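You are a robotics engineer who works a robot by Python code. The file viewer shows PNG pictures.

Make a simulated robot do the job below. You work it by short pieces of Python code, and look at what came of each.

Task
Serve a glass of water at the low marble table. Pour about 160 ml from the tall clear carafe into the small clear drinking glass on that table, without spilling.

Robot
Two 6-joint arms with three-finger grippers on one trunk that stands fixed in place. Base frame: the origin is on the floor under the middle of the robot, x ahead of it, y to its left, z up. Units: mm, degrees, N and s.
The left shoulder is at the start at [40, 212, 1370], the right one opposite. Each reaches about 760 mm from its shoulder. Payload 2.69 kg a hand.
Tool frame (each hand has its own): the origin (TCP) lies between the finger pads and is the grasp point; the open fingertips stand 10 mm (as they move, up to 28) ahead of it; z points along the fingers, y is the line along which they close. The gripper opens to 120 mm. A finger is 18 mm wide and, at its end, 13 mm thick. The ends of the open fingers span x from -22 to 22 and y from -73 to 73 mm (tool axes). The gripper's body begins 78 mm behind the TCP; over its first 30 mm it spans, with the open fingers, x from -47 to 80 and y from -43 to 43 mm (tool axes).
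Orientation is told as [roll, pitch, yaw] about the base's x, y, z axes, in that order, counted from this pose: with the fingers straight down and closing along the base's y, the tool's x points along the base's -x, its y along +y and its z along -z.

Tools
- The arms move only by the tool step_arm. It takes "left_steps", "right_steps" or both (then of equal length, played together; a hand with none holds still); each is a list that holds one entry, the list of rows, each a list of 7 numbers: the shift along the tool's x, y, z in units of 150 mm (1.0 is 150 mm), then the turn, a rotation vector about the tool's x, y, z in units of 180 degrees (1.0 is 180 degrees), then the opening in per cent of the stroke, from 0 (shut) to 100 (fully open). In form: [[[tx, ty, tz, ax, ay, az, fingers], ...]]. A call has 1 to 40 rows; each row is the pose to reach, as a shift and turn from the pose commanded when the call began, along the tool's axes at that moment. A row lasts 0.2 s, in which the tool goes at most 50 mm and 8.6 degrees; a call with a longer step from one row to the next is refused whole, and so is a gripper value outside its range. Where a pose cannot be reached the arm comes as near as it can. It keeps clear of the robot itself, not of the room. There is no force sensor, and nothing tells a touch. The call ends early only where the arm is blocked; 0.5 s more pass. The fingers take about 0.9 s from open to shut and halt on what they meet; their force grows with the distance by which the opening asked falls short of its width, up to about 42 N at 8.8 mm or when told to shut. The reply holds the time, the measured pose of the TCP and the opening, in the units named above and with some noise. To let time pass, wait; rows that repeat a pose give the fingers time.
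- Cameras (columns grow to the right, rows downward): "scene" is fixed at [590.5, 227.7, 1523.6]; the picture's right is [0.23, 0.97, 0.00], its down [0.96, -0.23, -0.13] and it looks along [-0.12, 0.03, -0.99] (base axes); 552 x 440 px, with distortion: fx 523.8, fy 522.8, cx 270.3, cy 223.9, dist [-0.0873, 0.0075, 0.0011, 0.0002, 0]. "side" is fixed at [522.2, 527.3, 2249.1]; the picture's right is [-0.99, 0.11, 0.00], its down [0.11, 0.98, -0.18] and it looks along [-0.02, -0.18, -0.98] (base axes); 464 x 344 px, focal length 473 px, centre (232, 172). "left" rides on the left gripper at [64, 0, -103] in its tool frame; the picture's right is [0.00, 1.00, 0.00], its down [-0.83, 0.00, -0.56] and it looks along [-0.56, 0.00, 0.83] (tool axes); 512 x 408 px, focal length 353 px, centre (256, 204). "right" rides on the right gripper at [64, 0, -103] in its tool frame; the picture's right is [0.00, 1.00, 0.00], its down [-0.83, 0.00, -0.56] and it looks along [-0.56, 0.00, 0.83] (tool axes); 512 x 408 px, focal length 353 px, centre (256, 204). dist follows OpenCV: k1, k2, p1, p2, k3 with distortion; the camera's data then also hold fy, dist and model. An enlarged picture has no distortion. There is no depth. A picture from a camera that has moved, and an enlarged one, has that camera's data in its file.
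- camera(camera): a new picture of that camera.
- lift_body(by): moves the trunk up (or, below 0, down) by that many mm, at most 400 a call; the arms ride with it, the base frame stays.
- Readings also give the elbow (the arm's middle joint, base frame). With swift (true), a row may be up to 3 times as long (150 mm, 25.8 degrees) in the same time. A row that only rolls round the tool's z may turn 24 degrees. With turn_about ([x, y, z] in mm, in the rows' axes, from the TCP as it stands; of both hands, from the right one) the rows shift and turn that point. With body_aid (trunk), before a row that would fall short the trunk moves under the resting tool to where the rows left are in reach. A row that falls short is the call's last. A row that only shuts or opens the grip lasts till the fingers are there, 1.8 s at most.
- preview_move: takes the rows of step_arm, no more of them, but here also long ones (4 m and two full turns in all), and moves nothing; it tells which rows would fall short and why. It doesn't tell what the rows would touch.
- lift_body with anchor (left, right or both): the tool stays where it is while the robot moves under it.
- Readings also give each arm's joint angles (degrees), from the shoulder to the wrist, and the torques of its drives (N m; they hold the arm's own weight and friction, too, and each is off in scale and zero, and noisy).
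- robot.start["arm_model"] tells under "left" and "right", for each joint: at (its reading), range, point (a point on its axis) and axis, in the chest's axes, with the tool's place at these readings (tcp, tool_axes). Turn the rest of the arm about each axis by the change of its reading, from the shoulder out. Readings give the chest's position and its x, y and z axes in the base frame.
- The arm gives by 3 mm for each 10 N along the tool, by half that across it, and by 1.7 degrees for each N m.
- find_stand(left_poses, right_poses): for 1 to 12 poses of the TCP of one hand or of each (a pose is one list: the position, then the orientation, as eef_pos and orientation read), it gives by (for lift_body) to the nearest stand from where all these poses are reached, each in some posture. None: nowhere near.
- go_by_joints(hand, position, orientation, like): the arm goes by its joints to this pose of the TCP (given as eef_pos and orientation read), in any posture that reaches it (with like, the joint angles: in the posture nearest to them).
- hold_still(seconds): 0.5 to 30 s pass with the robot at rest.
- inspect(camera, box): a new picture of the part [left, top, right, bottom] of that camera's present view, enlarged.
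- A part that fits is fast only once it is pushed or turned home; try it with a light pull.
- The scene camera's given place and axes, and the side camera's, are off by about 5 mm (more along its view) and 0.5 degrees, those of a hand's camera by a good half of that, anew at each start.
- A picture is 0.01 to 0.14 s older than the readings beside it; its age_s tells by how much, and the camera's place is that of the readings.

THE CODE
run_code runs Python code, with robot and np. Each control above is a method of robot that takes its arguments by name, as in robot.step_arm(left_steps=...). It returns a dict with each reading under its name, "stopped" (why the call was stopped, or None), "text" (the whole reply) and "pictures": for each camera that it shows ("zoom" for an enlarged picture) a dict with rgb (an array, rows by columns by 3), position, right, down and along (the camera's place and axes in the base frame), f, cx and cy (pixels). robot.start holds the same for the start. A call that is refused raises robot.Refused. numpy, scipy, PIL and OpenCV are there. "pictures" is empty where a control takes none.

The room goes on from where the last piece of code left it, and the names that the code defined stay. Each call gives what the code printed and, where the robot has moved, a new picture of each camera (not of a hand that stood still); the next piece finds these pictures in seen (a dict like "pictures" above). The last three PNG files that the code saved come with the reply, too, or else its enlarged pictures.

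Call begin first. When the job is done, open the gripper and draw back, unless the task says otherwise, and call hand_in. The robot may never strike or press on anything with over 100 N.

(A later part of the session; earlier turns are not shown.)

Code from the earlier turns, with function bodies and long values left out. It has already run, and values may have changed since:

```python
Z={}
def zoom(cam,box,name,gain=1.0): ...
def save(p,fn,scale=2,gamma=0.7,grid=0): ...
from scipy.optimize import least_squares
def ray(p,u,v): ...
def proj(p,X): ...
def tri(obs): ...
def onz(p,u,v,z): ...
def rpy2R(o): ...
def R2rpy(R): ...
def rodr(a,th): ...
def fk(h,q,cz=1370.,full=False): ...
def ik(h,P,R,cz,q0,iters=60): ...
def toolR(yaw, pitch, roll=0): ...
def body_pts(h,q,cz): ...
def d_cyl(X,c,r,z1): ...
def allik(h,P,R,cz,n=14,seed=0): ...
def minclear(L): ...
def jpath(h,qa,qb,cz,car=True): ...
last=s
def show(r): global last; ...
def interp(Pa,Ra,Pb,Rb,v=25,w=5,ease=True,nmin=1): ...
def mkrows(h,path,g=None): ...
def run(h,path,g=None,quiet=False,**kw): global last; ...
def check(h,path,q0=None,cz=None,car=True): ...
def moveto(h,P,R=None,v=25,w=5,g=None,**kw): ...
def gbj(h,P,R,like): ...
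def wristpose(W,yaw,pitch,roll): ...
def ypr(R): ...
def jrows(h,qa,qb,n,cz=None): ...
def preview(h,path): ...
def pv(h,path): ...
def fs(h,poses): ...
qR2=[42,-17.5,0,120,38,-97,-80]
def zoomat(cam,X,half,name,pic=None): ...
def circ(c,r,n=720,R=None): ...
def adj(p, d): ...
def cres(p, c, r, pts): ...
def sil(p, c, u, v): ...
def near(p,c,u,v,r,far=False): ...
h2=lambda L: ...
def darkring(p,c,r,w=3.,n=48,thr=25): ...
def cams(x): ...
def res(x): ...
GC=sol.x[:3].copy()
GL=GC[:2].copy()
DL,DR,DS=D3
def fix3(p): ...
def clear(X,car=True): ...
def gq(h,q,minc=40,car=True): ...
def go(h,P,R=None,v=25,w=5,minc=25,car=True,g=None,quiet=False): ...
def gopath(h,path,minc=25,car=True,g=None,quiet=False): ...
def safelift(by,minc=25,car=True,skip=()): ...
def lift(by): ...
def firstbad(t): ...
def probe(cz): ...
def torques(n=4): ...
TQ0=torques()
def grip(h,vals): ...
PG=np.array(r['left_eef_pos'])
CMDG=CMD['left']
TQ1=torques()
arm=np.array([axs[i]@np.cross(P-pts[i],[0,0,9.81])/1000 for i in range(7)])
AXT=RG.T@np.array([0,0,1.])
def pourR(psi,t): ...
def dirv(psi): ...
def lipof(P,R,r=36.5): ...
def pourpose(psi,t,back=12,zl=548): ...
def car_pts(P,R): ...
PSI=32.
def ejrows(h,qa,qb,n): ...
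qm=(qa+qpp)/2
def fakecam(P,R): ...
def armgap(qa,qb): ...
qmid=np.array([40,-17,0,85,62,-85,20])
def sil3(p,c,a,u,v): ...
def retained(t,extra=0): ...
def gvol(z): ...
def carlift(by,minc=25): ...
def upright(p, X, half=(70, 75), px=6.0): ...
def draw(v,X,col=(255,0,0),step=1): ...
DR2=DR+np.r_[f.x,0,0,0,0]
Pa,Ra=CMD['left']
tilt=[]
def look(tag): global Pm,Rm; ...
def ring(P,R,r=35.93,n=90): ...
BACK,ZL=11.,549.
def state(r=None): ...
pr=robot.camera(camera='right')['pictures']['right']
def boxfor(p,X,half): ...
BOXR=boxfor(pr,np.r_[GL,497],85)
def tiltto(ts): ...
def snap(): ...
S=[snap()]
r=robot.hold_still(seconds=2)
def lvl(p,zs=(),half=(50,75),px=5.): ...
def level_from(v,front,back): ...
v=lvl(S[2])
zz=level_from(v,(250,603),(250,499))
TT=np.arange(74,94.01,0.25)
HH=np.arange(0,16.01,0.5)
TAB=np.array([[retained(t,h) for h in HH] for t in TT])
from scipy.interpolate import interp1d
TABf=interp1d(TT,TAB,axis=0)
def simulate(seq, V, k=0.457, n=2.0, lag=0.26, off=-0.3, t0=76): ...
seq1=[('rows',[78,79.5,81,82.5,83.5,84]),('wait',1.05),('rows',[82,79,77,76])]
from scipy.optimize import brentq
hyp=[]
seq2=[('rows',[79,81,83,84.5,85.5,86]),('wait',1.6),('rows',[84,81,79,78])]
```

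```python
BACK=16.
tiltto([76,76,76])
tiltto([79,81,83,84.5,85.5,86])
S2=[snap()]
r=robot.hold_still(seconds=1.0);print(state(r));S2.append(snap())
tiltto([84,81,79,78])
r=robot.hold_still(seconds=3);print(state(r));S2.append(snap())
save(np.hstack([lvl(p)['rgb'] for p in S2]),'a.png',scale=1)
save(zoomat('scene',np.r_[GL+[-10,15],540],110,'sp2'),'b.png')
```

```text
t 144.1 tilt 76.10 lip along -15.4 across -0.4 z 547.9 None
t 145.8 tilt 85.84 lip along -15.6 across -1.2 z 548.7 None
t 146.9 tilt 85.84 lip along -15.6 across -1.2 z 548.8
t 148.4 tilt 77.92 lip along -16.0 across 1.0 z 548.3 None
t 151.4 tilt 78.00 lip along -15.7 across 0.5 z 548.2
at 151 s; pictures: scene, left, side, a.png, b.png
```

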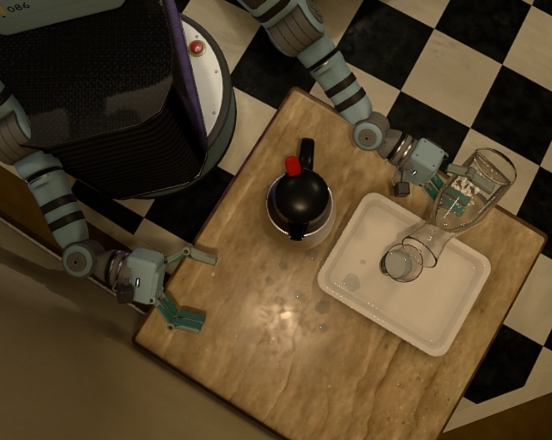

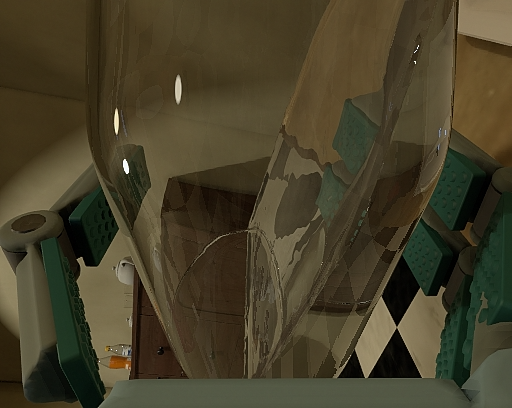

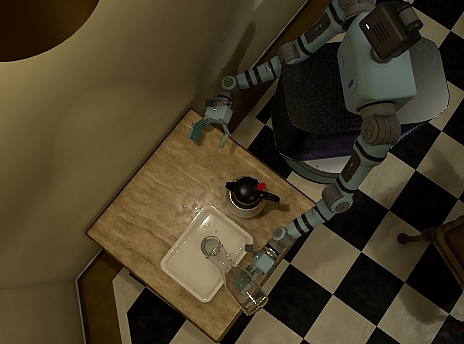

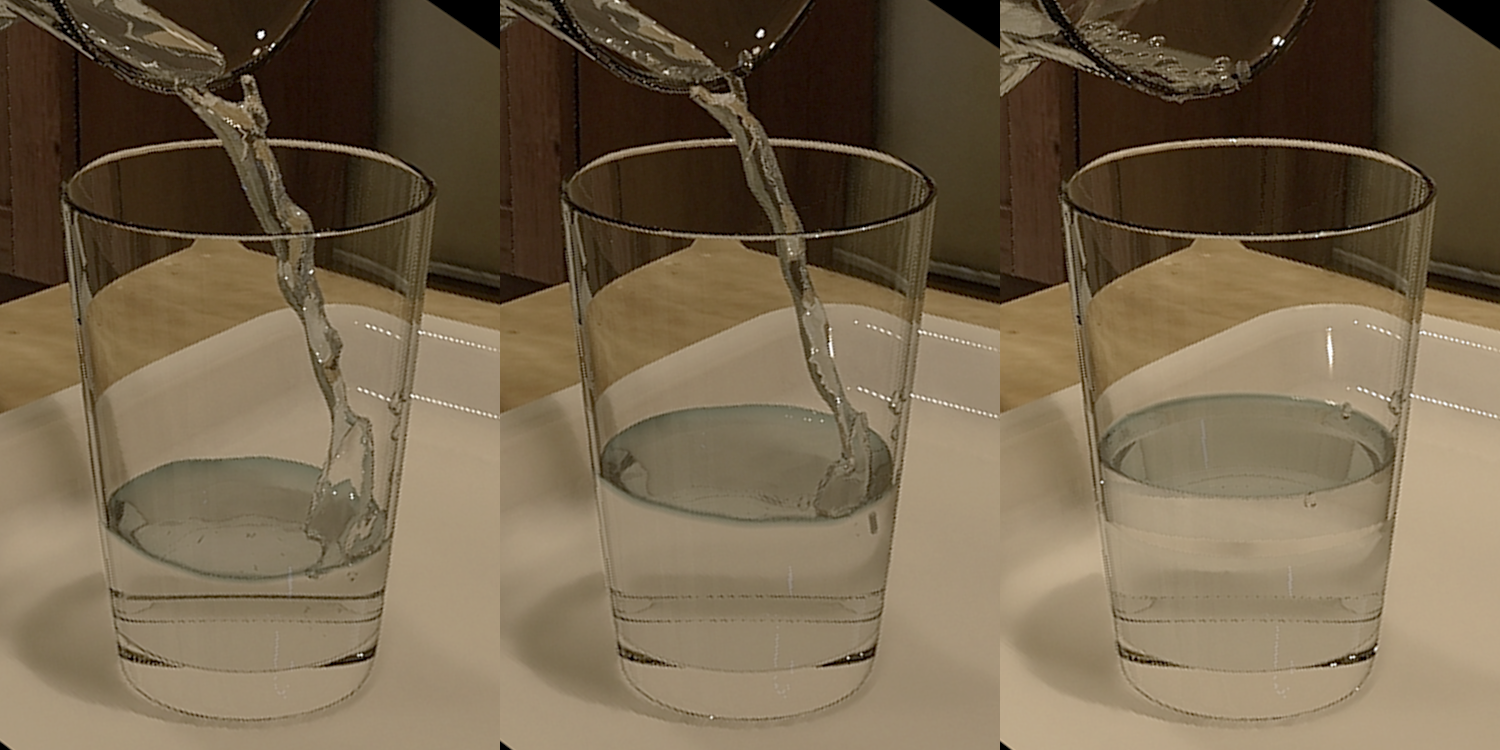

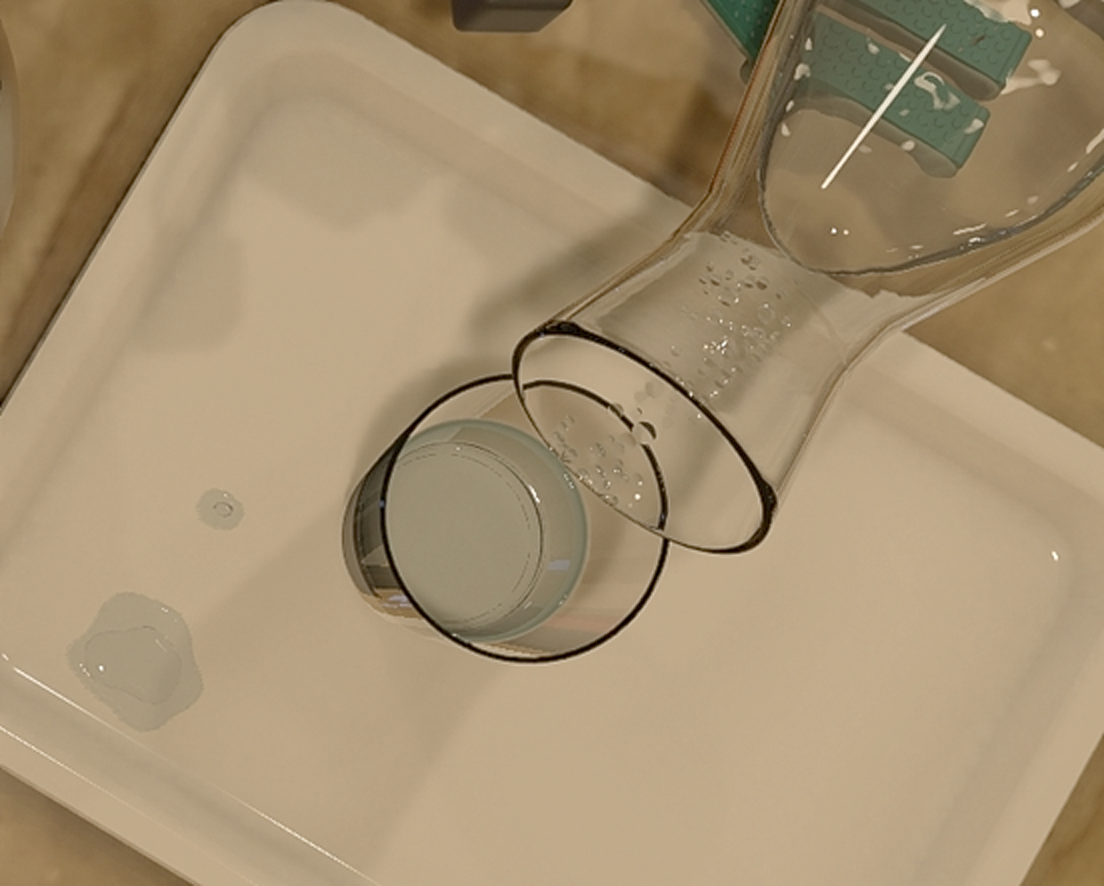

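```python
v=lvl(S2[2]);zz=level_from(v,(250,496),(250,395));print(zz,[gvol(z) for z in zz])
V2=np.mean([gvol(z) for z in zz])
for a in(86.5,87,87.5):
  for w in(1.0,1.6):
    seq3=[('rows',[a-7,a-5,a-3,a-1.5,a-.5,a]),('wait',w),('rows',[a-2,a-5,a-7,a-8])]
    print(a,w,[round(simulate(seq3,V-V2,k,n,t0=78)[0]) for V,k,n in hyp])
```

```text
[np.float64(481.100493378942), np.float64(479.96076366369925)] [np.float64(108.9098284150122), np.float64(105.70405658748129)]
86.5 1.0 [25, 22, 27, 25, 30, 27, 32, 29, 33, 31]
86.5 1.6 [31, 28, 34, 31, 38, 35, 41, 38, 43, 40]
87 1.0 [33, 32, 35, 34, 37, 35, 38, 37, 39, 38]
87 1.6 [41, 39, 44, 42, 46, 44, 48, 46, 50, 48]
87.5 1.0 [43, 43, 44, 43, 44, 44, 45, 45, 45, 45]
87.5 1.6 [52, 51, 54, 53, 55, 54, 56, 56, 57, 56]
at 151 s; pictures: none, as the robot has not moved
```

```python
a=87.5
tiltto([a-7,a-5,a-3,a-1.5,a-.5,a])
S3=[snap()]
r=robot.hold_still(seconds=1.05);print(state(r));S3.append(snap())
tiltto([a-2,a-5,a-7,a-8])
r=robot.hold_still(seconds=4);print(state(r));S3.append(snap())
save(np.hstack([lvl(p)['rgb'] for p in S3]),'a.png',scale=1)
save(zoomat('scene',np.r_[GL+[-10,15],540],110,'sp3'),'b.png')
save(lvl(S3[2],(498.2,),(45,60),8.),'c.png',scale=1)
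```

```text
t 152.8 tilt 87.57 lip along -14.7 across 0.2 z 547.8 None
t 154.0 tilt 87.45 lip along -14.7 across -0.4 z 548.2
t 155.3 tilt 79.64 lip along -15.1 across 2.4 z 549.2 None
t 159.3 tilt 79.53 lip along -15.5 across 2.4 z 549.7
at 159 s; pictures: scene, left, side, a.png, b.png, c.png
```

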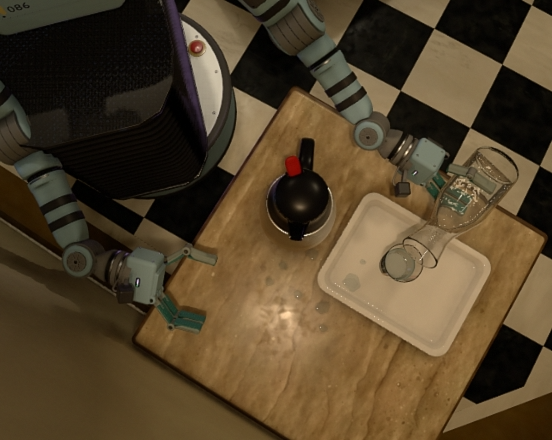

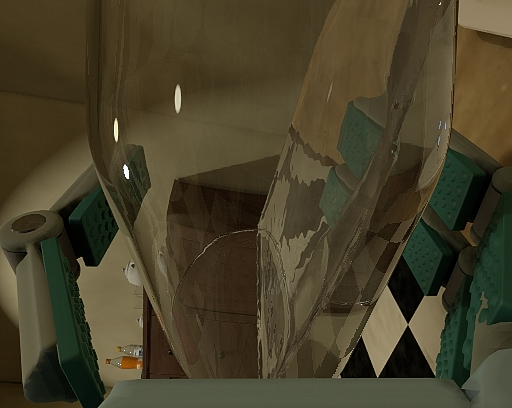

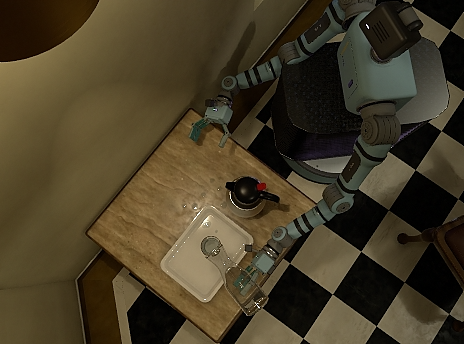

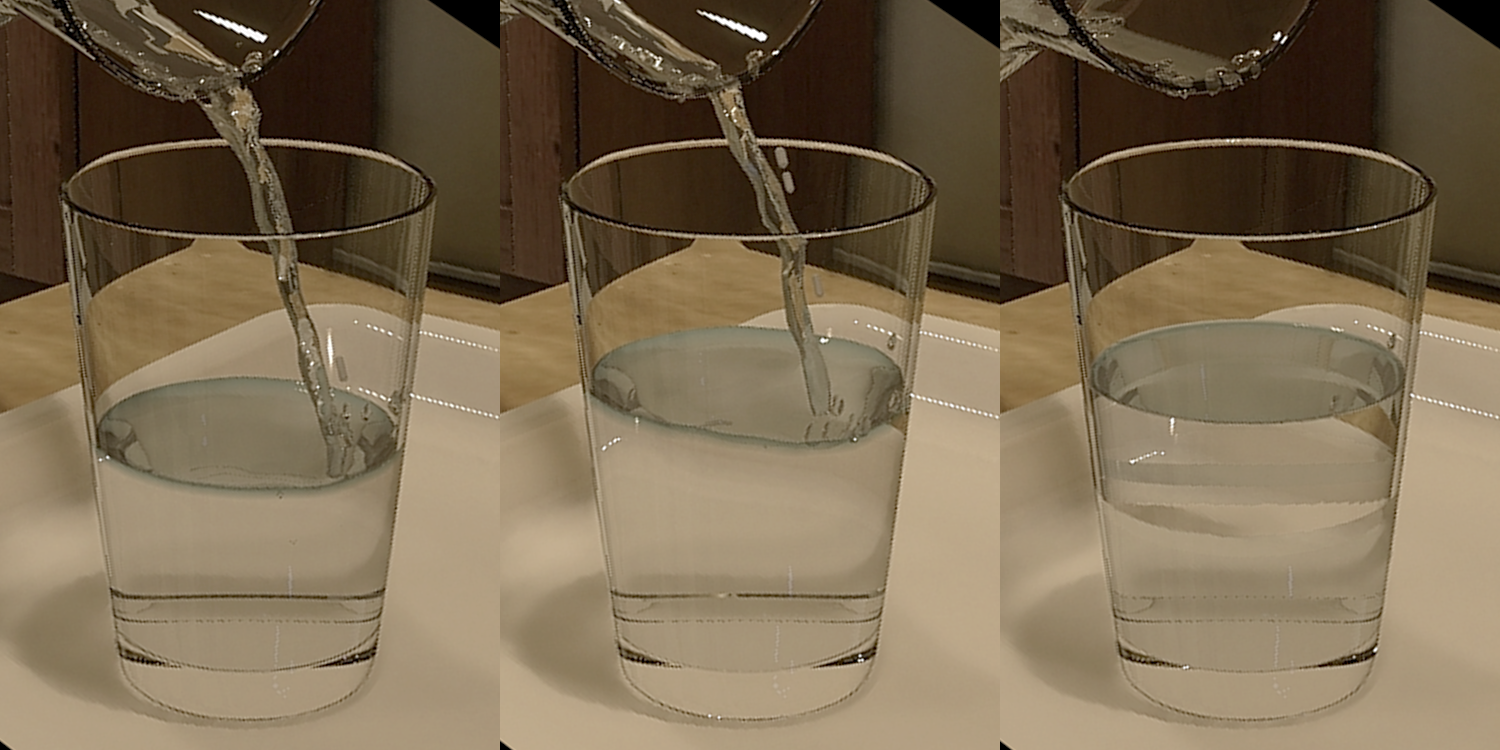

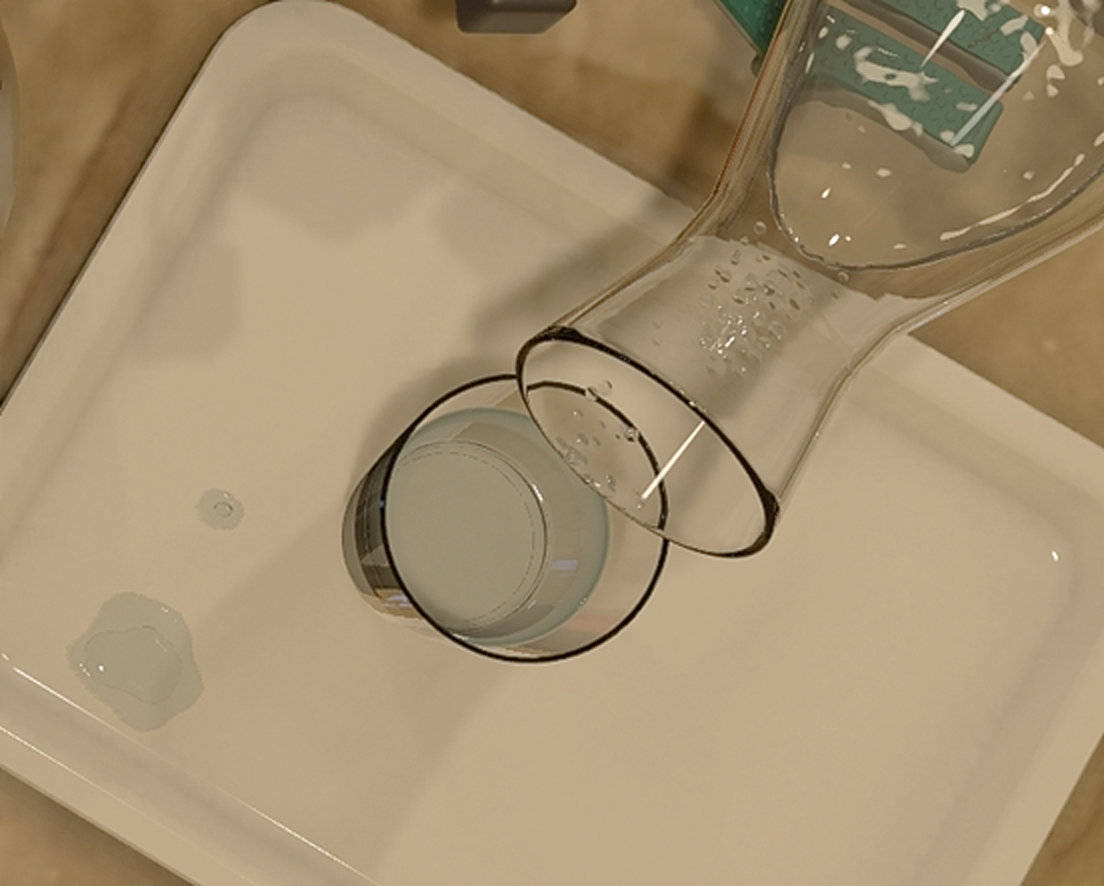

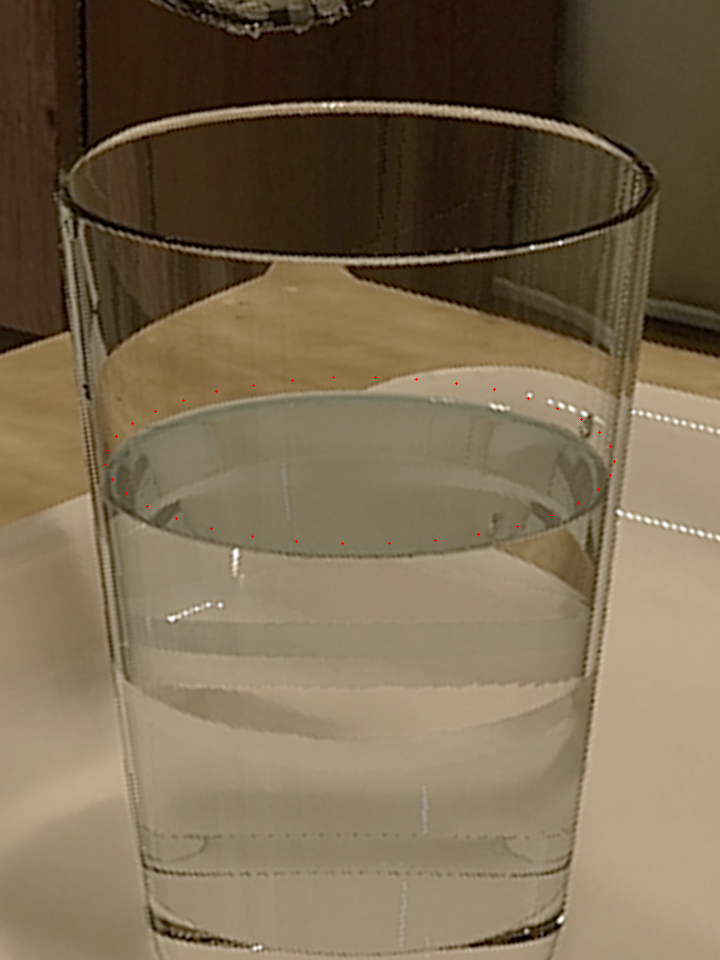

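```python
v=lvl(S3[2],(),(45,60),8.);zz=level_from(v,(360,556),(360,392));print(zz,[gvol(z) for z in zz]);V3=np.mean([gvol(z) for z in zz])
a=87.5;seq3=[('rows',[a-7,a-5,a-3,a-1.5,a-.5,a]),('wait',1.6),('rows',[a-2,a-5,a-7,a-8])]
fits=[]
for n in(1.5,2.):
    f=least_squares(lambda x:[simulate(seq1,x[0],np.exp(x[1]),n,off=-0.4,t0=77)[0]-47,simulate(seq2,x[0]-47,np.exp(x[1]),n,off=-0.15)[0]-(V2-47),simulate(seq3,x[0]-V2,np.exp(x[1]),n,off=0,t0=78)[0]-(V3-V2)],[445,0],diff_step=[1e-3,1e-2],x_scale=[20,0.3]);print(n,f.x,f.fun);fits.append((f.x[0],np.exp(f.x[1]),n))
for a in(86,86.5,87):
    seq4=[('rows',[a-6,a-4,a-2.5,a-1,a,a,a,a-2,a-5,a-7])]
    print(a,[np.round(simulate(seq4,V-V3,k,n,off=-0.1,t0=79.5),1) for V,k,n in fits])
```

```text
[np.float64(496.6367270735774), np.float64(496.2427035745363)] [np.float64(155.09350904539974), np.float64(153.86398825829954)]
1.5 [603.71  -1.09] [-3.8  -4.06  7.36]
2.0 [378.92  10.06] [-2.43  2.    0.43]
86 [array([13.4, 13.7]), array([0., 0.])]
86.5 [array([15.6, 15.3]), array([0., 0.])]
87 [array([17.9, 17. ]), array([0., 0.])]
at 159 s; pictures: none, as the robot has not moved
```

```python
for a in(86.5,87,87.5):
  for m in(1,2,3):
    seq4=[('rows',[a-6,a-4,a-2.5,a-1]+[a]*m+[a-2,a-5,a-7])]
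    print(a,m,[round(simulate(seq4,V-V3,k,n,off=-0.1,t0=79.5)[0],1).item() for V,k,n in hyp[:8]])
print([round(simulate(seq3,V-V2,k,n,off=0,t0=78)[0],1).item() for V,k,n in hyp[:8]],V3-V2)
```

```text
86.5 1 [0.3, 0.1, 1.1, 0.6, 2.4, 1.5, 3.7, 2.6]
86.5 2 [1.1, 0.6, 2.5, 1.6, 4.4, 3.2, 6.2, 4.7]
86.5 3 [1.9, 1.0, 3.9, 2.6, 6.4, 4.7, 8.5, 6.6]
87 1 [1.4, 0.9, 2.5, 1.7, 4.1, 3.0, 5.6, 4.3]
87 2 [3.3, 2.3, 5.0, 3.7, 7.0, 5.5, 8.8, 7.1]
87 3 [5.1, 3.6, 7.3, 5.6, 9.7, 7.8, 11.7, 9.8]
87.5 1 [3.4, 2.5, 4.7, 3.7, 6.4, 5.2, 7.9, 6.5]
87.5 2 [6.6, 5.4, 8.2, 6.9, 10.1, 8.7, 11.7, 10.2]
87.5 3 [9.4, 7.8, 11.4, 9.7, 13.6, 11.9, 15.4, 13.6]
[58.9, 57.9, 60.0, 59.4, 60.9, 60.6, 61.3, 61.3] 47.17180615060289
at 159 s; pictures: none, as the robot has not moved
```

```python
a=87.5
tiltto([a-6,a-4,a-2.5,a-1,a,a,a-2,a-5,a-7,a-8])
r=robot.hold_still(seconds=4);print(state(r));S4=snap()
save(zoomat('scene',np.r_[GL+[-10,15],540],110,'sp4'),'b.png')
save(lvl(S4,(498.2,),(45,60),8.),'c.png',scale=1)
```

```text
t 161.7 tilt 79.33 lip along -14.9 across 2.8 z 550.2 None
t 165.8 tilt 79.47 lip along -15.4 across 0.1 z 547.7
at 166 s; pictures: scene, side, b.png, c.png
```

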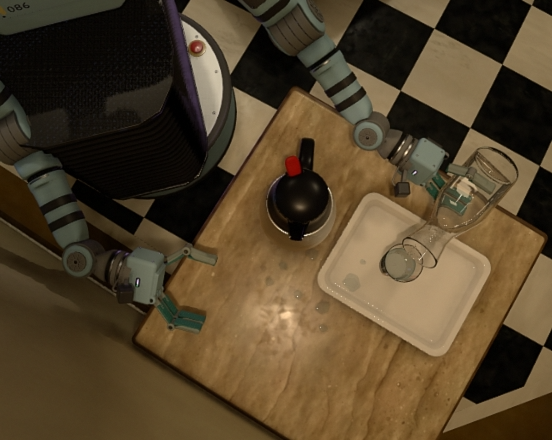

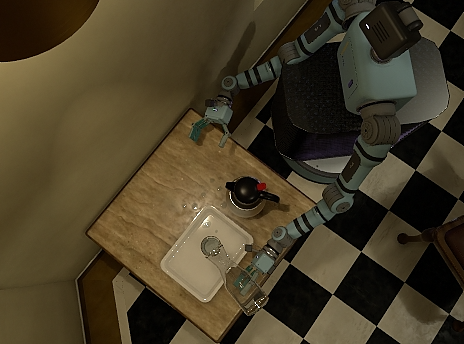

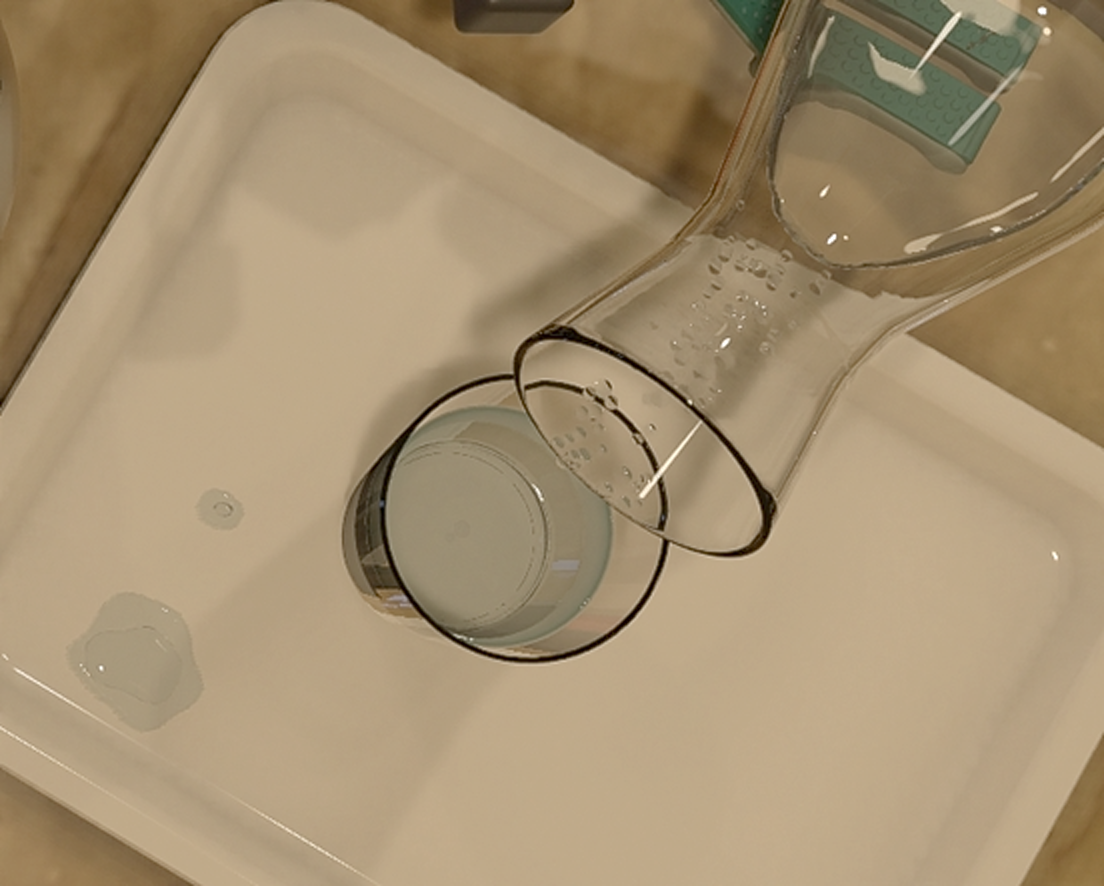

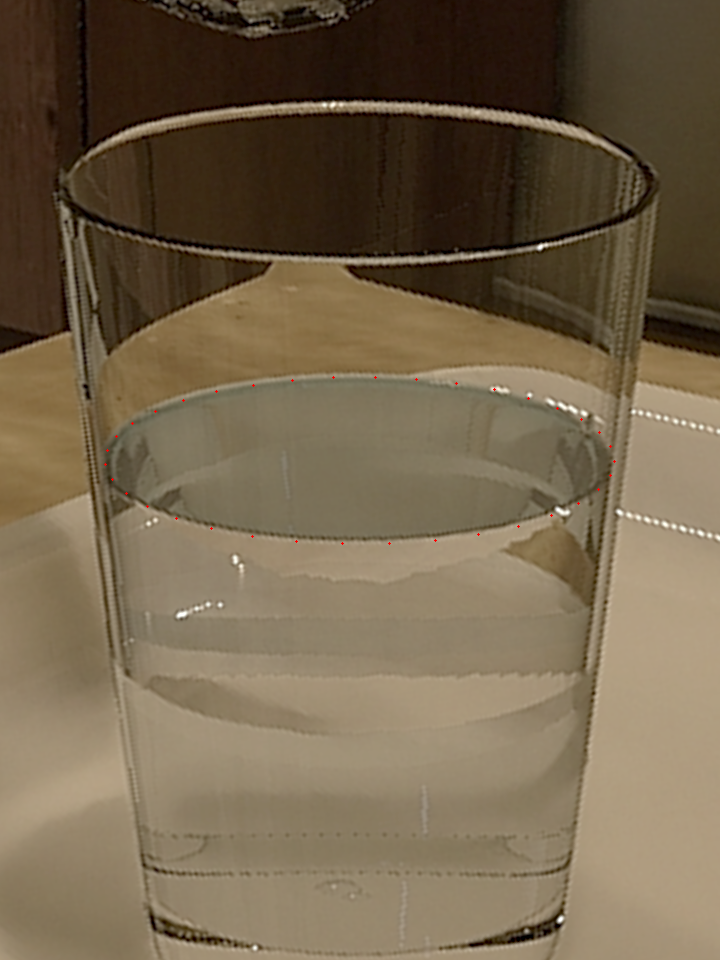

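```python
zz=level_from(lvl(S4,(),(45,60),8.),(360,540),(360,376));print(zz,[gvol(z) for z in zz])
path=[pourpose(PSI,79.5-11.5*u,16+(14-16)*u,549+(582-549)*u) for u in (1-np.cos(np.linspace(0,np.pi,13)[1:]))/2]
print(minclear([clear(car_pts(P,R),False) for P,R in path]))
gopath('left',path,car=False)
robot.hold_still(seconds=1.5)
back=tilt[::-1][1:]+[(Pa,Ra)]
gopath('left',back,car=False)
r=robot.hold_still(seconds=1.5);show(r)
save(zoom('scene',[240,170,520,380],'sp5'),'a.png')
save(lvl(snap(),(498.2,),(45,60),8.),'b.png',scale=1)
Z['g2']=robot.camera(camera='left')['pictures']['left']
carlift(392)
```

```text
[np.float64(498.72021785655994), np.float64(498.393930727923)] [np.float64(161.64621988404596), np.float64(160.61431126954167)]
{'wall': 427, 'table': 50, 'kettle': 119, 'glass': 13}
check n 12 maxerr 0.1 max dq [0.23 0.11 0.   1.24 2.93 0.28 2.84] qend [17.51 34.41  0.   47.79 92.09 23.38 57.82] min|q6| 23.4 {'wall': 497, 'table': 37, 'kettle': 57, 'glass': 67}
t 168.5 stopped None cz 890.6
  left [497.1, 630.1, 555.4] [-85.2, 21.3, 135.0] gap 95.9 q [17.1, 34.5, 0.0, 48.8, 93.5, 23.6, 56.2] err [ 1.6  -0.93 -1.23] [0.14 0.14 0.09]
  right [559.7, 113.6, 607.4] [-90.0, 59.8, 151.2] gap 120.0 q [36.6, -15.5, 0.0, 41.2, 86.8, -50.3, 105.7] err [-1.47  0.13  0.14] [0.11 0.17 0.2 ]
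check n 40 maxerr 0.1 max dq [0.36 0.32 0.   0.86 2.41 0.46 2.32] qend [  9.8   40.76   0.    59.77 128.56  14.93  96.17] min|q6| 14.9 {'wall': 497, 'table': 43, 'kettle': 57, 'glass': 48}
t 178.3 stopped None cz 890.6
  left [491.2, 621.9, 557.1] [-1.8, 78.0, -146.8] gap 95.9 q [9.6, 41.0, 0.0, 60.4, 129.4, 15.3, 95.1] err [ 1.2  -0.06  1.16] [ 0.32  0.19 -0.04]
  right [559.6, 113.6, 607.5] [-90.0, 59.7, 151.2] gap 120.0 q [36.6, -15.5, 0.0, 41.2, 86.8, -50.3, 105.7] err [-1.57  0.13  0.24] [0.15 0.26 0.2 ]
t 179.8 stopped None cz 890.6
  left [490.8, 621.6, 557.0] [0.1, 77.8, -145.0] gap 95.9 q [9.3, 41.2, 0.0, 60.8, 131.1, 15.4, 94.0] err [ 0.8  -0.36  1.06] [-0.12  0.13 -0.1 ]
  right [559.7, 113.6, 607.5] [-90.0, 59.7, 151.2] gap 120.0 q [36.6, -15.5, 0.0, 41.2, 86.8, -50.3, 105.7] err [-1.47  0.13  0.24] [0.15 0.26 0.2 ]
carafe {'wall': 537, 'table': 41, 'kettle': 185, 'glass': 85}
left {'wall': 500, 'table': 101, 'kettle': 85, 'glass': 50}
right {'wall': 67, 'table': 122, 'kettle': 97, 'glass': 309}
t 185.3 stopped None cz 1280.6
  left [491.3, 621.4, 946.2] [-0.1, 77.8, -145.1] gap 95.9 q [9.5, 41.1, 0.0, 60.7, 131.4, 15.4, 93.6] err [ 1.3  -0.56 -1.74] [-0.08  0.15 -0.  ]
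  right [561.5, 114.1, 998.5] [-89.9, 59.9, 151.4] gap 120.0 q [36.3, -15.5, 0.0, 41.7, 86.4, -50.4, 106.1] err [ 0.33  0.63 -0.76] [0.01 0.11 0.31]
['trunk travel left (down, up): [-409.0, 88.0]']
at 185 s; pictures: scene, right, left, side, a.png, b.png
```

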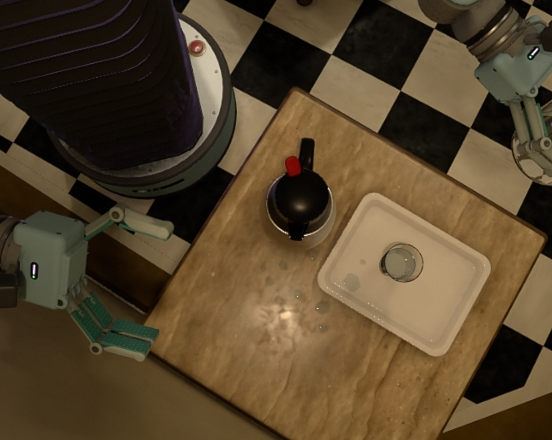

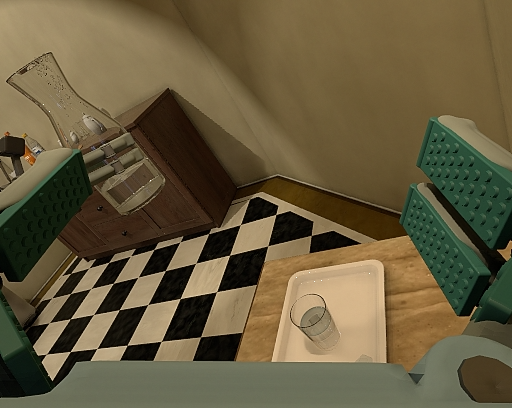

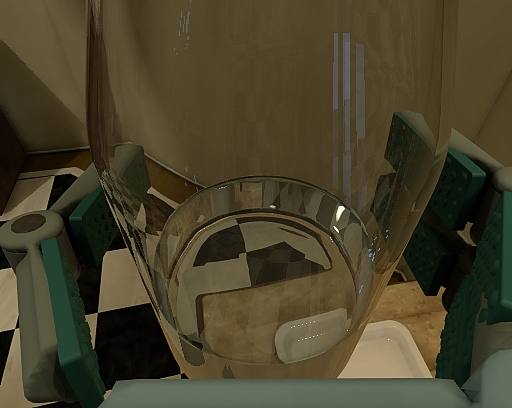

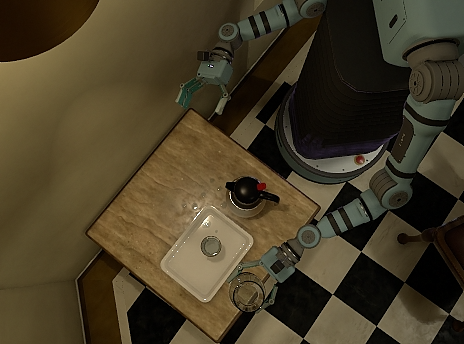

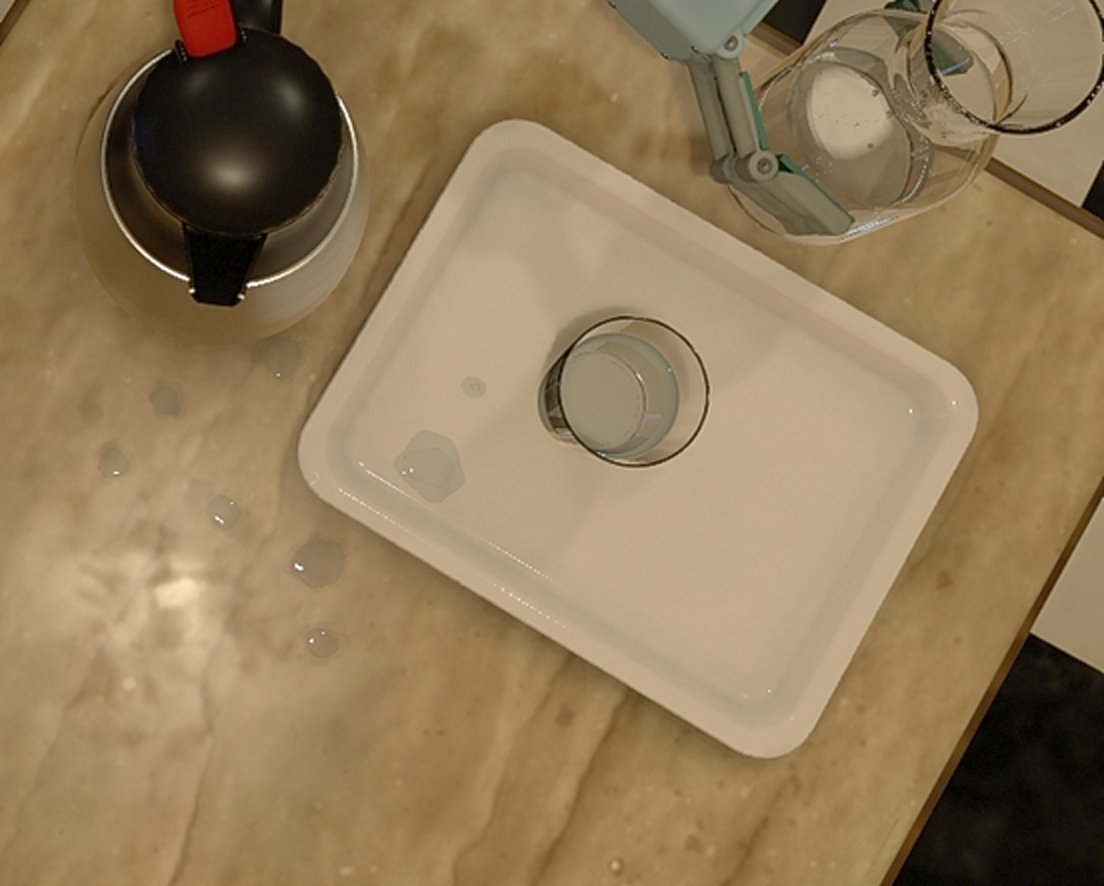

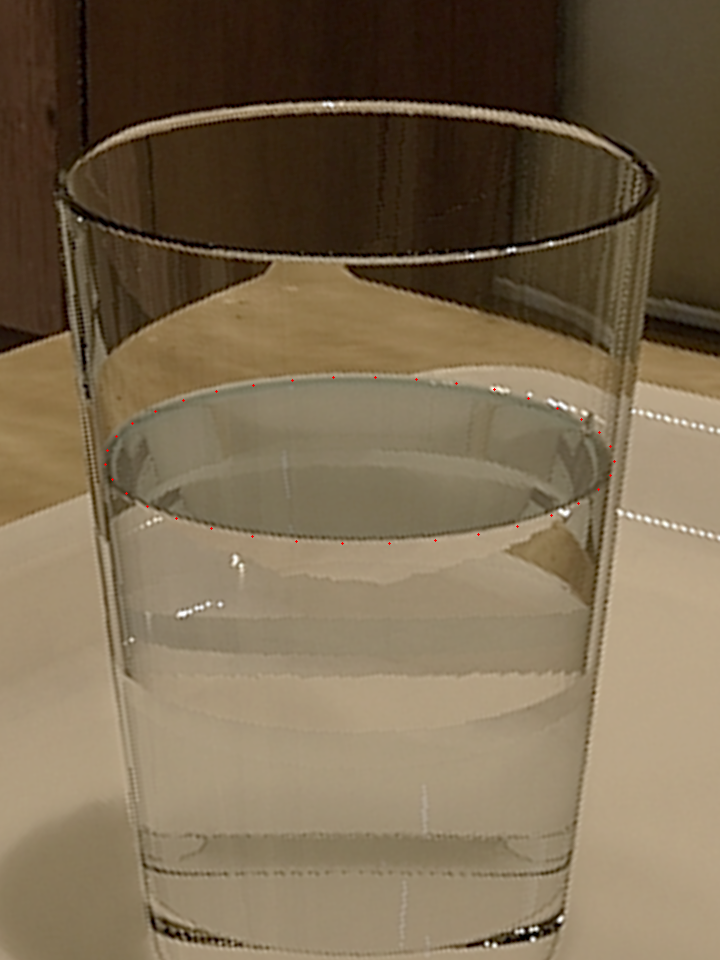

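```python
p=adj(Z['g1'],DL)
# far edge of the carafe's water surface before and after, same grip
cax=np.array([618.3,68.7])+[0.6,-1.8]
z0=near(p,np.r_[cax,0],265,138.5,45.6,True);z1=near(p,np.r_[cax,0],265,177,45.6,True);print('level drop',z0-z1,'ml',(z0-z1)*np.pi*45.6**2/1000)
gq('right',qmid,car=False);gq('right',qR2,car=False)
qb2=qm.copy();qb2[5]=5.5;qb2[1]+=2
path=ejrows('left',last['left_joint angles'],qb2,28);print(minclear([clear(car_pts(P,R),False) for P,R in path]),max(np.degrees(np.arccos((R@AXT)[2])) for P,R in path))
gopath('left',path,car=False)
qb1=np.array(last['left_joint angles']);qb1[5]=-5.5;qb1[1]-=2
P,R=fk('left',qb1,last['chest position'][2]);tl=np.degrees(np.arccos((R@AXT)[2]));cc=clear(car_pts(P,R),False);print(qb1,tl,cc)
if tl<10 and min(cc.values())>60: gq('left',qb1,car=False)
```

```text
level drop 23.77614727463032 ml 155.31773200543745
jpath {'wall': 43, 'table': 511, 'kettle': 340, 'glass': 539}
t 187.0 stopped None cz 1280.5
  left [490.2, 622.1, 948.1] [0.0, 77.8, -145.0] gap 95.9 q [9.5, 41.2, 0.0, 60.8, 131.7, 15.4, 93.4] err [0.2  0.14 0.16] [-0.1   0.14 -0.  ]
  right [487.5, 104.1, 1173.0] [82.6, -16.6, -7.4] gap 120.0 q [39.7, -17.1, 0.0, 85.7, 61.8, -85.2, 20.1] err [ 0.34 -0.33 -0.28] [-0.24 -0.28 -0.16]
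jpath {'wall': 47, 'table': 660, 'kettle': 433, 'glass': 655}
t 189.0 stopped None cz 1280.5
  left [490.3, 622.1, 948.1] [0.0, 77.8, -145.0] gap 95.9 q [9.5, 41.2, 0.0, 60.8, 131.7, 15.4, 93.4] err [0.3  0.14 0.16] [-0.1   0.14 -0.  ]
  right [475.2, 24.6, 1264.1] [-76.8, -29.8, 138.4] gap 120.0 q [42.0, -17.6, 0.0, 120.5, 37.8, -97.4, -80.1] err [ 0.8  -0.84  0.49] [-0.31 -0.16 -0.05]
{'wall': 318, 'table': 382, 'kettle': 136, 'glass': 277} 1.7883618625872888
check n 28 maxerr 0.2 max dq [0.4  1.31 0.   0.16 2.28 0.57 0.74] qend [ 16.45  17.74   0.    59.42  95.74   5.5  101.12] min|q6| 5.5 {'wall': 290, 'table': 439, 'kettle': 177, 'glass': 345}
t 195.5 stopped None cz 1281.0
  left [578.3, 401.8, 898.7] [-8.6, 78.1, -174.2] gap 95.9 q [16.0, 17.9, 0.0, 60.3, 101.6, 5.5, 95.4] err [0.74 0.74 0.77] [ 0.    0.21 -0.08]
  right [475.3, 24.2, 1264.2] [-76.7, -29.9, 138.4] gap 120.0 q [42.0, -17.6, 0.0, 120.5, 37.9, -97.3, -79.9] err [ 0.9  -1.24  0.59] [-0.31 -0.03  0.  ]
[ 16.   15.9   0.   60.3 101.6  -5.5  95.4] 2.662235417689598 {'wall': 271, 'table': 373, 'kettle': 122, 'glass': 272}
jpath {'wall': 251, 'table': 434, 'kettle': 171, 'glass': 333}
t 196.5 stopped None cz 1281.0
  left [582.9, 341.9, 890.4] [10.9, 76.8, -166.5] gap 95.9 q [15.6, 16.1, 0.0, 61.2, 97.0, -5.5, 100.2] err [-0.18  0.83  0.22] [ 0.03  0.01 -0.07]
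  right [475.2, 24.4, 1264.3] [-76.7, -29.9, 138.4] gap 120.0 q [42.0, -17.6, 0.0, 120.5, 37.9, -97.3, -79.9] err [ 0.8  -1.04  0.69] [-0.31 -0.03  0.  ]
at 197 s; pictures: scene, right, left, side
```

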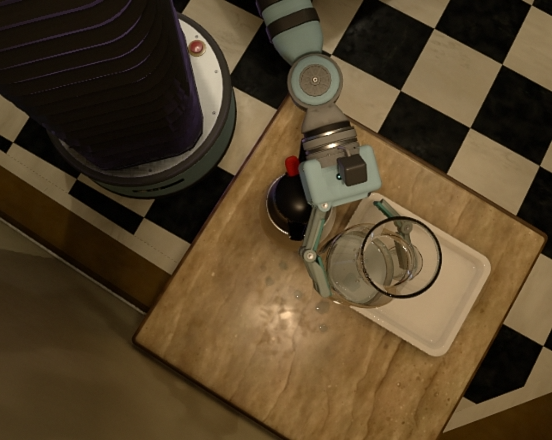

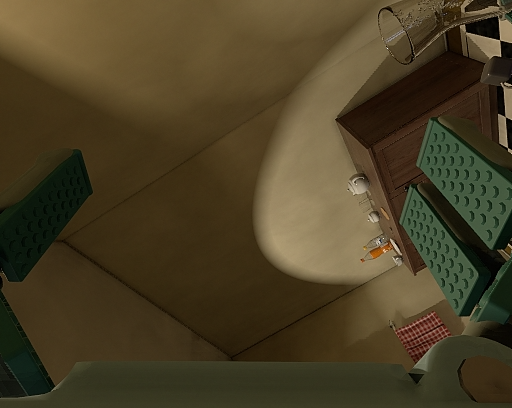

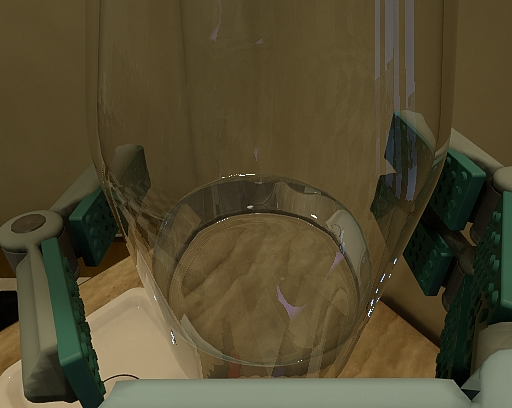

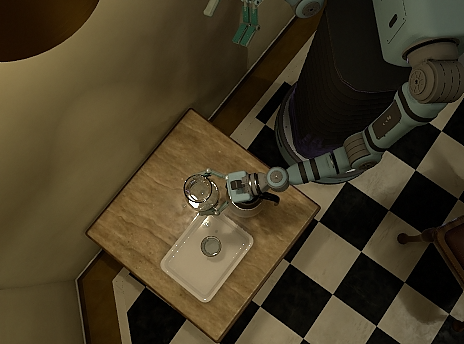

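```python
qa_=np.array([23.1,-9.25,0,59.1,62.3,-14.7,106.7])
path=ejrows('left',last['left_joint angles'],qa_,26);print(minclear([clear(car_pts(P,R),False) for P,R in path]),max(np.degrees(np.arccos((R@AXT)[2])) for P,R in path))
gopath('left',path,car=False)
up=last['trunk travel left (down, up)'][1];dz=438-up;print(CMDG[0],dz)
go('left',CMDG[0]+[0,0,dz],CMDG[1],v=10,w=3,car=False)
carlift(-(dz-120))
carlift(-105,minc=5)
r=robot.hold_still(seconds=1);show(r);print(PG,r['left_joint torques'],TQ0,TQ1)
```

```text
{'wall': 60, 'table': 374, 'kettle': 122, 'glass': 274} 2.6151814058262515
check n 26 maxerr 0.2 max dq [0.47 1.53 0.   0.15 2.32 0.55 0.77] qend [ 23.1   -9.25   0.    59.1   62.32 -14.7  106.68] min|q6| 5.5 {'wall': 60, 'table': 434, 'kettle': 171, 'glass': 335}
t 202.3 stopped None cz 1279.8
  left [614.6, 72.4, 923.0] [-0.9, 78.0, 159.9] gap 95.9 q [22.5, -9.3, 0.0, 60.4, 60.4, -15.1, 108.4] err [-0.58  0.22  1.06] [ 0.15 -0.04 -0.26]
  right [474.3, 24.0, 1264.0] [-76.9, -30.1, 138.4] gap 120.0 q [42.0, -17.6, 0.0, 120.5, 37.9, -97.3, -79.9] err [-0.1  -1.44  0.39] [-0.04  0.   -0.1 ]
[617.   68.3 514. ] 348.0
check n 10 maxerr 0.2 max dq [ 2.09  0.23  0.    5.72 13.51  2.36 13.65] qend [ 34.64  -7.78   0.    23.22 141.33 -22.37  26.78] min|q6| 13.4 {'wall': 57, 'table': 405, 'kettle': 199, 'glass': 421}
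t 204.8 stopped None cz 1279.8
  left [616.9, 67.4, 862.9] [-0.7, 77.8, 159.5] gap 95.9 q [34.1, -7.9, 0.0, 24.3, 141.2, -21.7, 26.8] err [-0.1 -0.9  0.9] [0.2  0.13 0.19]
  right [474.2, 23.9, 1264.0] [-76.9, -30.1, 138.4] gap 120.0 q [42.0, -17.6, 0.0, 120.5, 37.9, -97.3, -79.9] err [-0.2  -1.54  0.39] [-0.04  0.   -0.1 ]
carafe {'wall': 56, 'table': 119, 'kettle': 173, 'glass': 328}
left {'wall': 57, 'table': 177, 'kettle': 73, 'glass': 287}
right {'wall': 66, 'table': 464, 'kettle': 346, 'glass': 598}
t 208.2 stopped None cz 1053.9
  left [618.3, 67.5, 636.4] [-0.4, 77.9, 159.7] gap 95.9 q [34.9, -7.9, 0.0, 22.6, 142.7, -22.4, 25.3] err [ 1.3 -0.8  2.4] [0.11 0.06 0.09]
  right [474.0, 24.4, 1037.4] [-76.9, -30.1, 138.4] gap 120.0 q [41.9, -17.6, 0.0, 120.5, 37.9, -97.3, -79.9] err [-0.4  -1.04  1.79] [-0.04  0.   -0.1 ]
['trunk travel left (down, up): [-180.0, 318.0]']
carafe {'wall': 56, 'table': 14, 'kettle': 173, 'glass': 328}
left {'wall': 56, 'table': 74, 'kettle': 47, 'glass': 268}
right {'wall': 66, 'table': 382, 'kettle': 272, 'glass': 529}
t 209.9 stopped None cz 948.1
  left [616.4, 67.3, 528.1] [-0.5, 77.9, 159.7] gap 95.9 q [34.0, -7.9, 0.0, 24.8, 140.7, -21.5, 27.3] err [-0.6 -1.  -0.9] [0.13 0.05 0.19]
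  right [473.7, 25.1, 930.1] [-76.9, -30.0, 138.4] gap 120.0 q [42.1, -17.5, 0.0, 120.4, 38.0, -97.3, -79.8] err [-0.7  -0.34 -0.51] [-0.11 -0.07 -0.1 ]
['trunk travel left (down, up): [-75.0, 423.0]']
t 210.9 stopped None cz 948.1
  left [616.5, 68.6, 529.2] [-0.5, 77.9, 159.7] gap 95.9 q [34.0, -7.9, 0.0, 24.6, 140.8, -21.6, 27.2] err [-0.5  0.3  0.2] [0.13 0.05 0.19]
  right [474.2, 23.9, 930.2] [-76.9, -30.1, 138.3] gap 120.0 q [42.0, -17.5, 0.0, 120.4, 37.9, -97.3, -79.9] err [-0.2  -1.54 -0.41] [-0.04  0.   -0.2 ]
[617.8  68.5 514.9] [16.33, -3.63, -0.09, 8.98, 0.65, -2.66, 0.05] [12.11 -2.57 -0.04  5.69  0.33 -1.21  0.07] [17.22 -3.89 -0.06  9.68  0.72 -2.84  0.04]
at 211 s; pictures: scene, right, left, side
```

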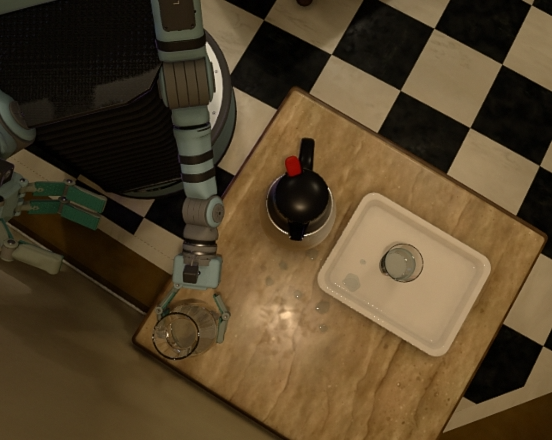

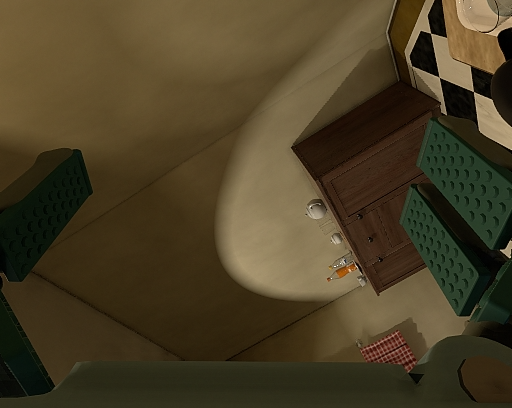

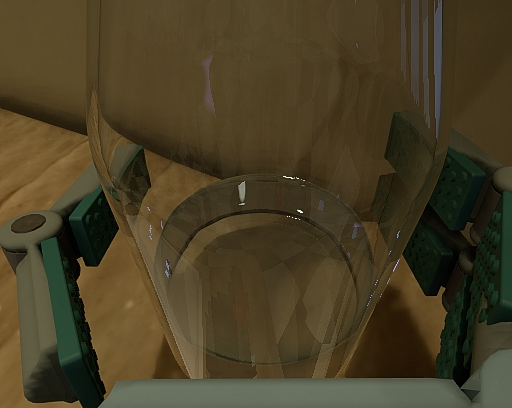

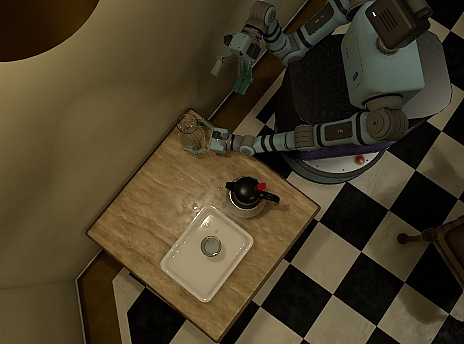

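```python
TQ2=torques(3);print(TQ2,'kg poured',((TQ1-TQ2)/arm)[[0,3,5]])
def frac(r):
    t=np.array(r['left_joint torques']);return float(np.mean(((t-TQ0)/(TQ2-TQ0))[[0,3,5]]))
for by in(-9,-3,-2,-1.5,-1.5):
    robot_r=lift(by);r=robot.hold_still(seconds=0.6);last=r;fr=frac(r);print('z',r['left_eef_pos'],'weight held',round(fr,2))
    if fr<0.35:break
```

```text
[16.42 -3.61 -0.09  8.98  0.64 -2.67  0.06] kg poured [0.14 0.18 0.09]
t 213.5 stopped None cz 938.5
  left [617.5, 67.7, 519.4] [-0.4, 77.9, 159.7] gap 95.9 q [34.9, -7.9, 0.0, 22.5, 142.8, -22.6, 25.1] err [ 0.5 -0.6 -0.6] [0.11 0.06 0.09]
  right [473.7, 23.2, 921.6] [-76.9, -30.1, 138.3] gap 120.0 q [41.8, -17.6, 0.0, 120.5, 37.9, -97.3, -80.0] err [-0.7  -2.24 -0.01] [-0.04  0.   -0.2 ]
['trunk travel left (down, up): [-66.0, 432.0]']
z [617.4, 67.7, 519.4] weight held 1.02
t 215.0 stopped None cz 935.0
  left [617.1, 67.2, 517.7] [-0.5, 77.9, 159.7] gap 95.9 q [34.2, -7.9, 0.0, 24.3, 141.2, -21.7, 26.8] err [ 0.1 -1.1  0.7] [0.13 0.05 0.19]
  right [472.9, 25.0, 917.9] [-76.9, -30.1, 138.3] gap 120.0 q [42.0, -17.5, 0.0, 120.5, 38.0, -97.3, -79.8] err [-1.5  -0.44 -0.71] [-0.04  0.   -0.2 ]
['trunk travel left (down, up): [-63.0, 435.0]']
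z [617.1, 67.2, 517.6] weight held 1.02
t 216.3 stopped None cz 933.5
  left [617.0, 67.7, 514.6] [-0.2, 77.8, 159.9] gap 95.9 q [35.0, -7.8, 0.0, 22.4, 142.6, -22.5, 25.5] err [ 0.  -0.6 -0.4] [0.11 0.17 0.1 ]
  right [473.5, 24.9, 917.1] [-76.9, -30.1, 138.3] gap 120.0 q [41.9, -17.6, 0.0, 120.4, 37.9, -97.2, -80.0] err [-0.9  -0.54  0.49] [-0.04  0.   -0.2 ]
['trunk travel left (down, up): [-61.0, 437.0]']
z [616.8, 67.7, 514.6] weight held 0.77
t 217.9 stopped None cz 933.3
  left [616.6, 67.2, 514.5] [-0.2, 77.9, 159.9] gap 95.9 q [34.9, -7.9, 0.0, 22.6, 142.5, -22.5, 25.5] err [-0.4 -1.1  1. ] [0.07 0.07 0.1 ]
  right [472.7, 25.3, 914.7] [-76.9, -30.0, 138.3] gap 120.0 q [41.6, -17.6, 0.0, 120.5, 37.8, -97.2, -80.2] err [-1.7  -0.14 -0.41] [-0.11 -0.07 -0.2 ]
['trunk travel left (down, up): [-59.0, 438.0]']
z [617.2, 67.4, 514.7] weight held 0.05
at 218 s; pictures: scene, right, left, side
```

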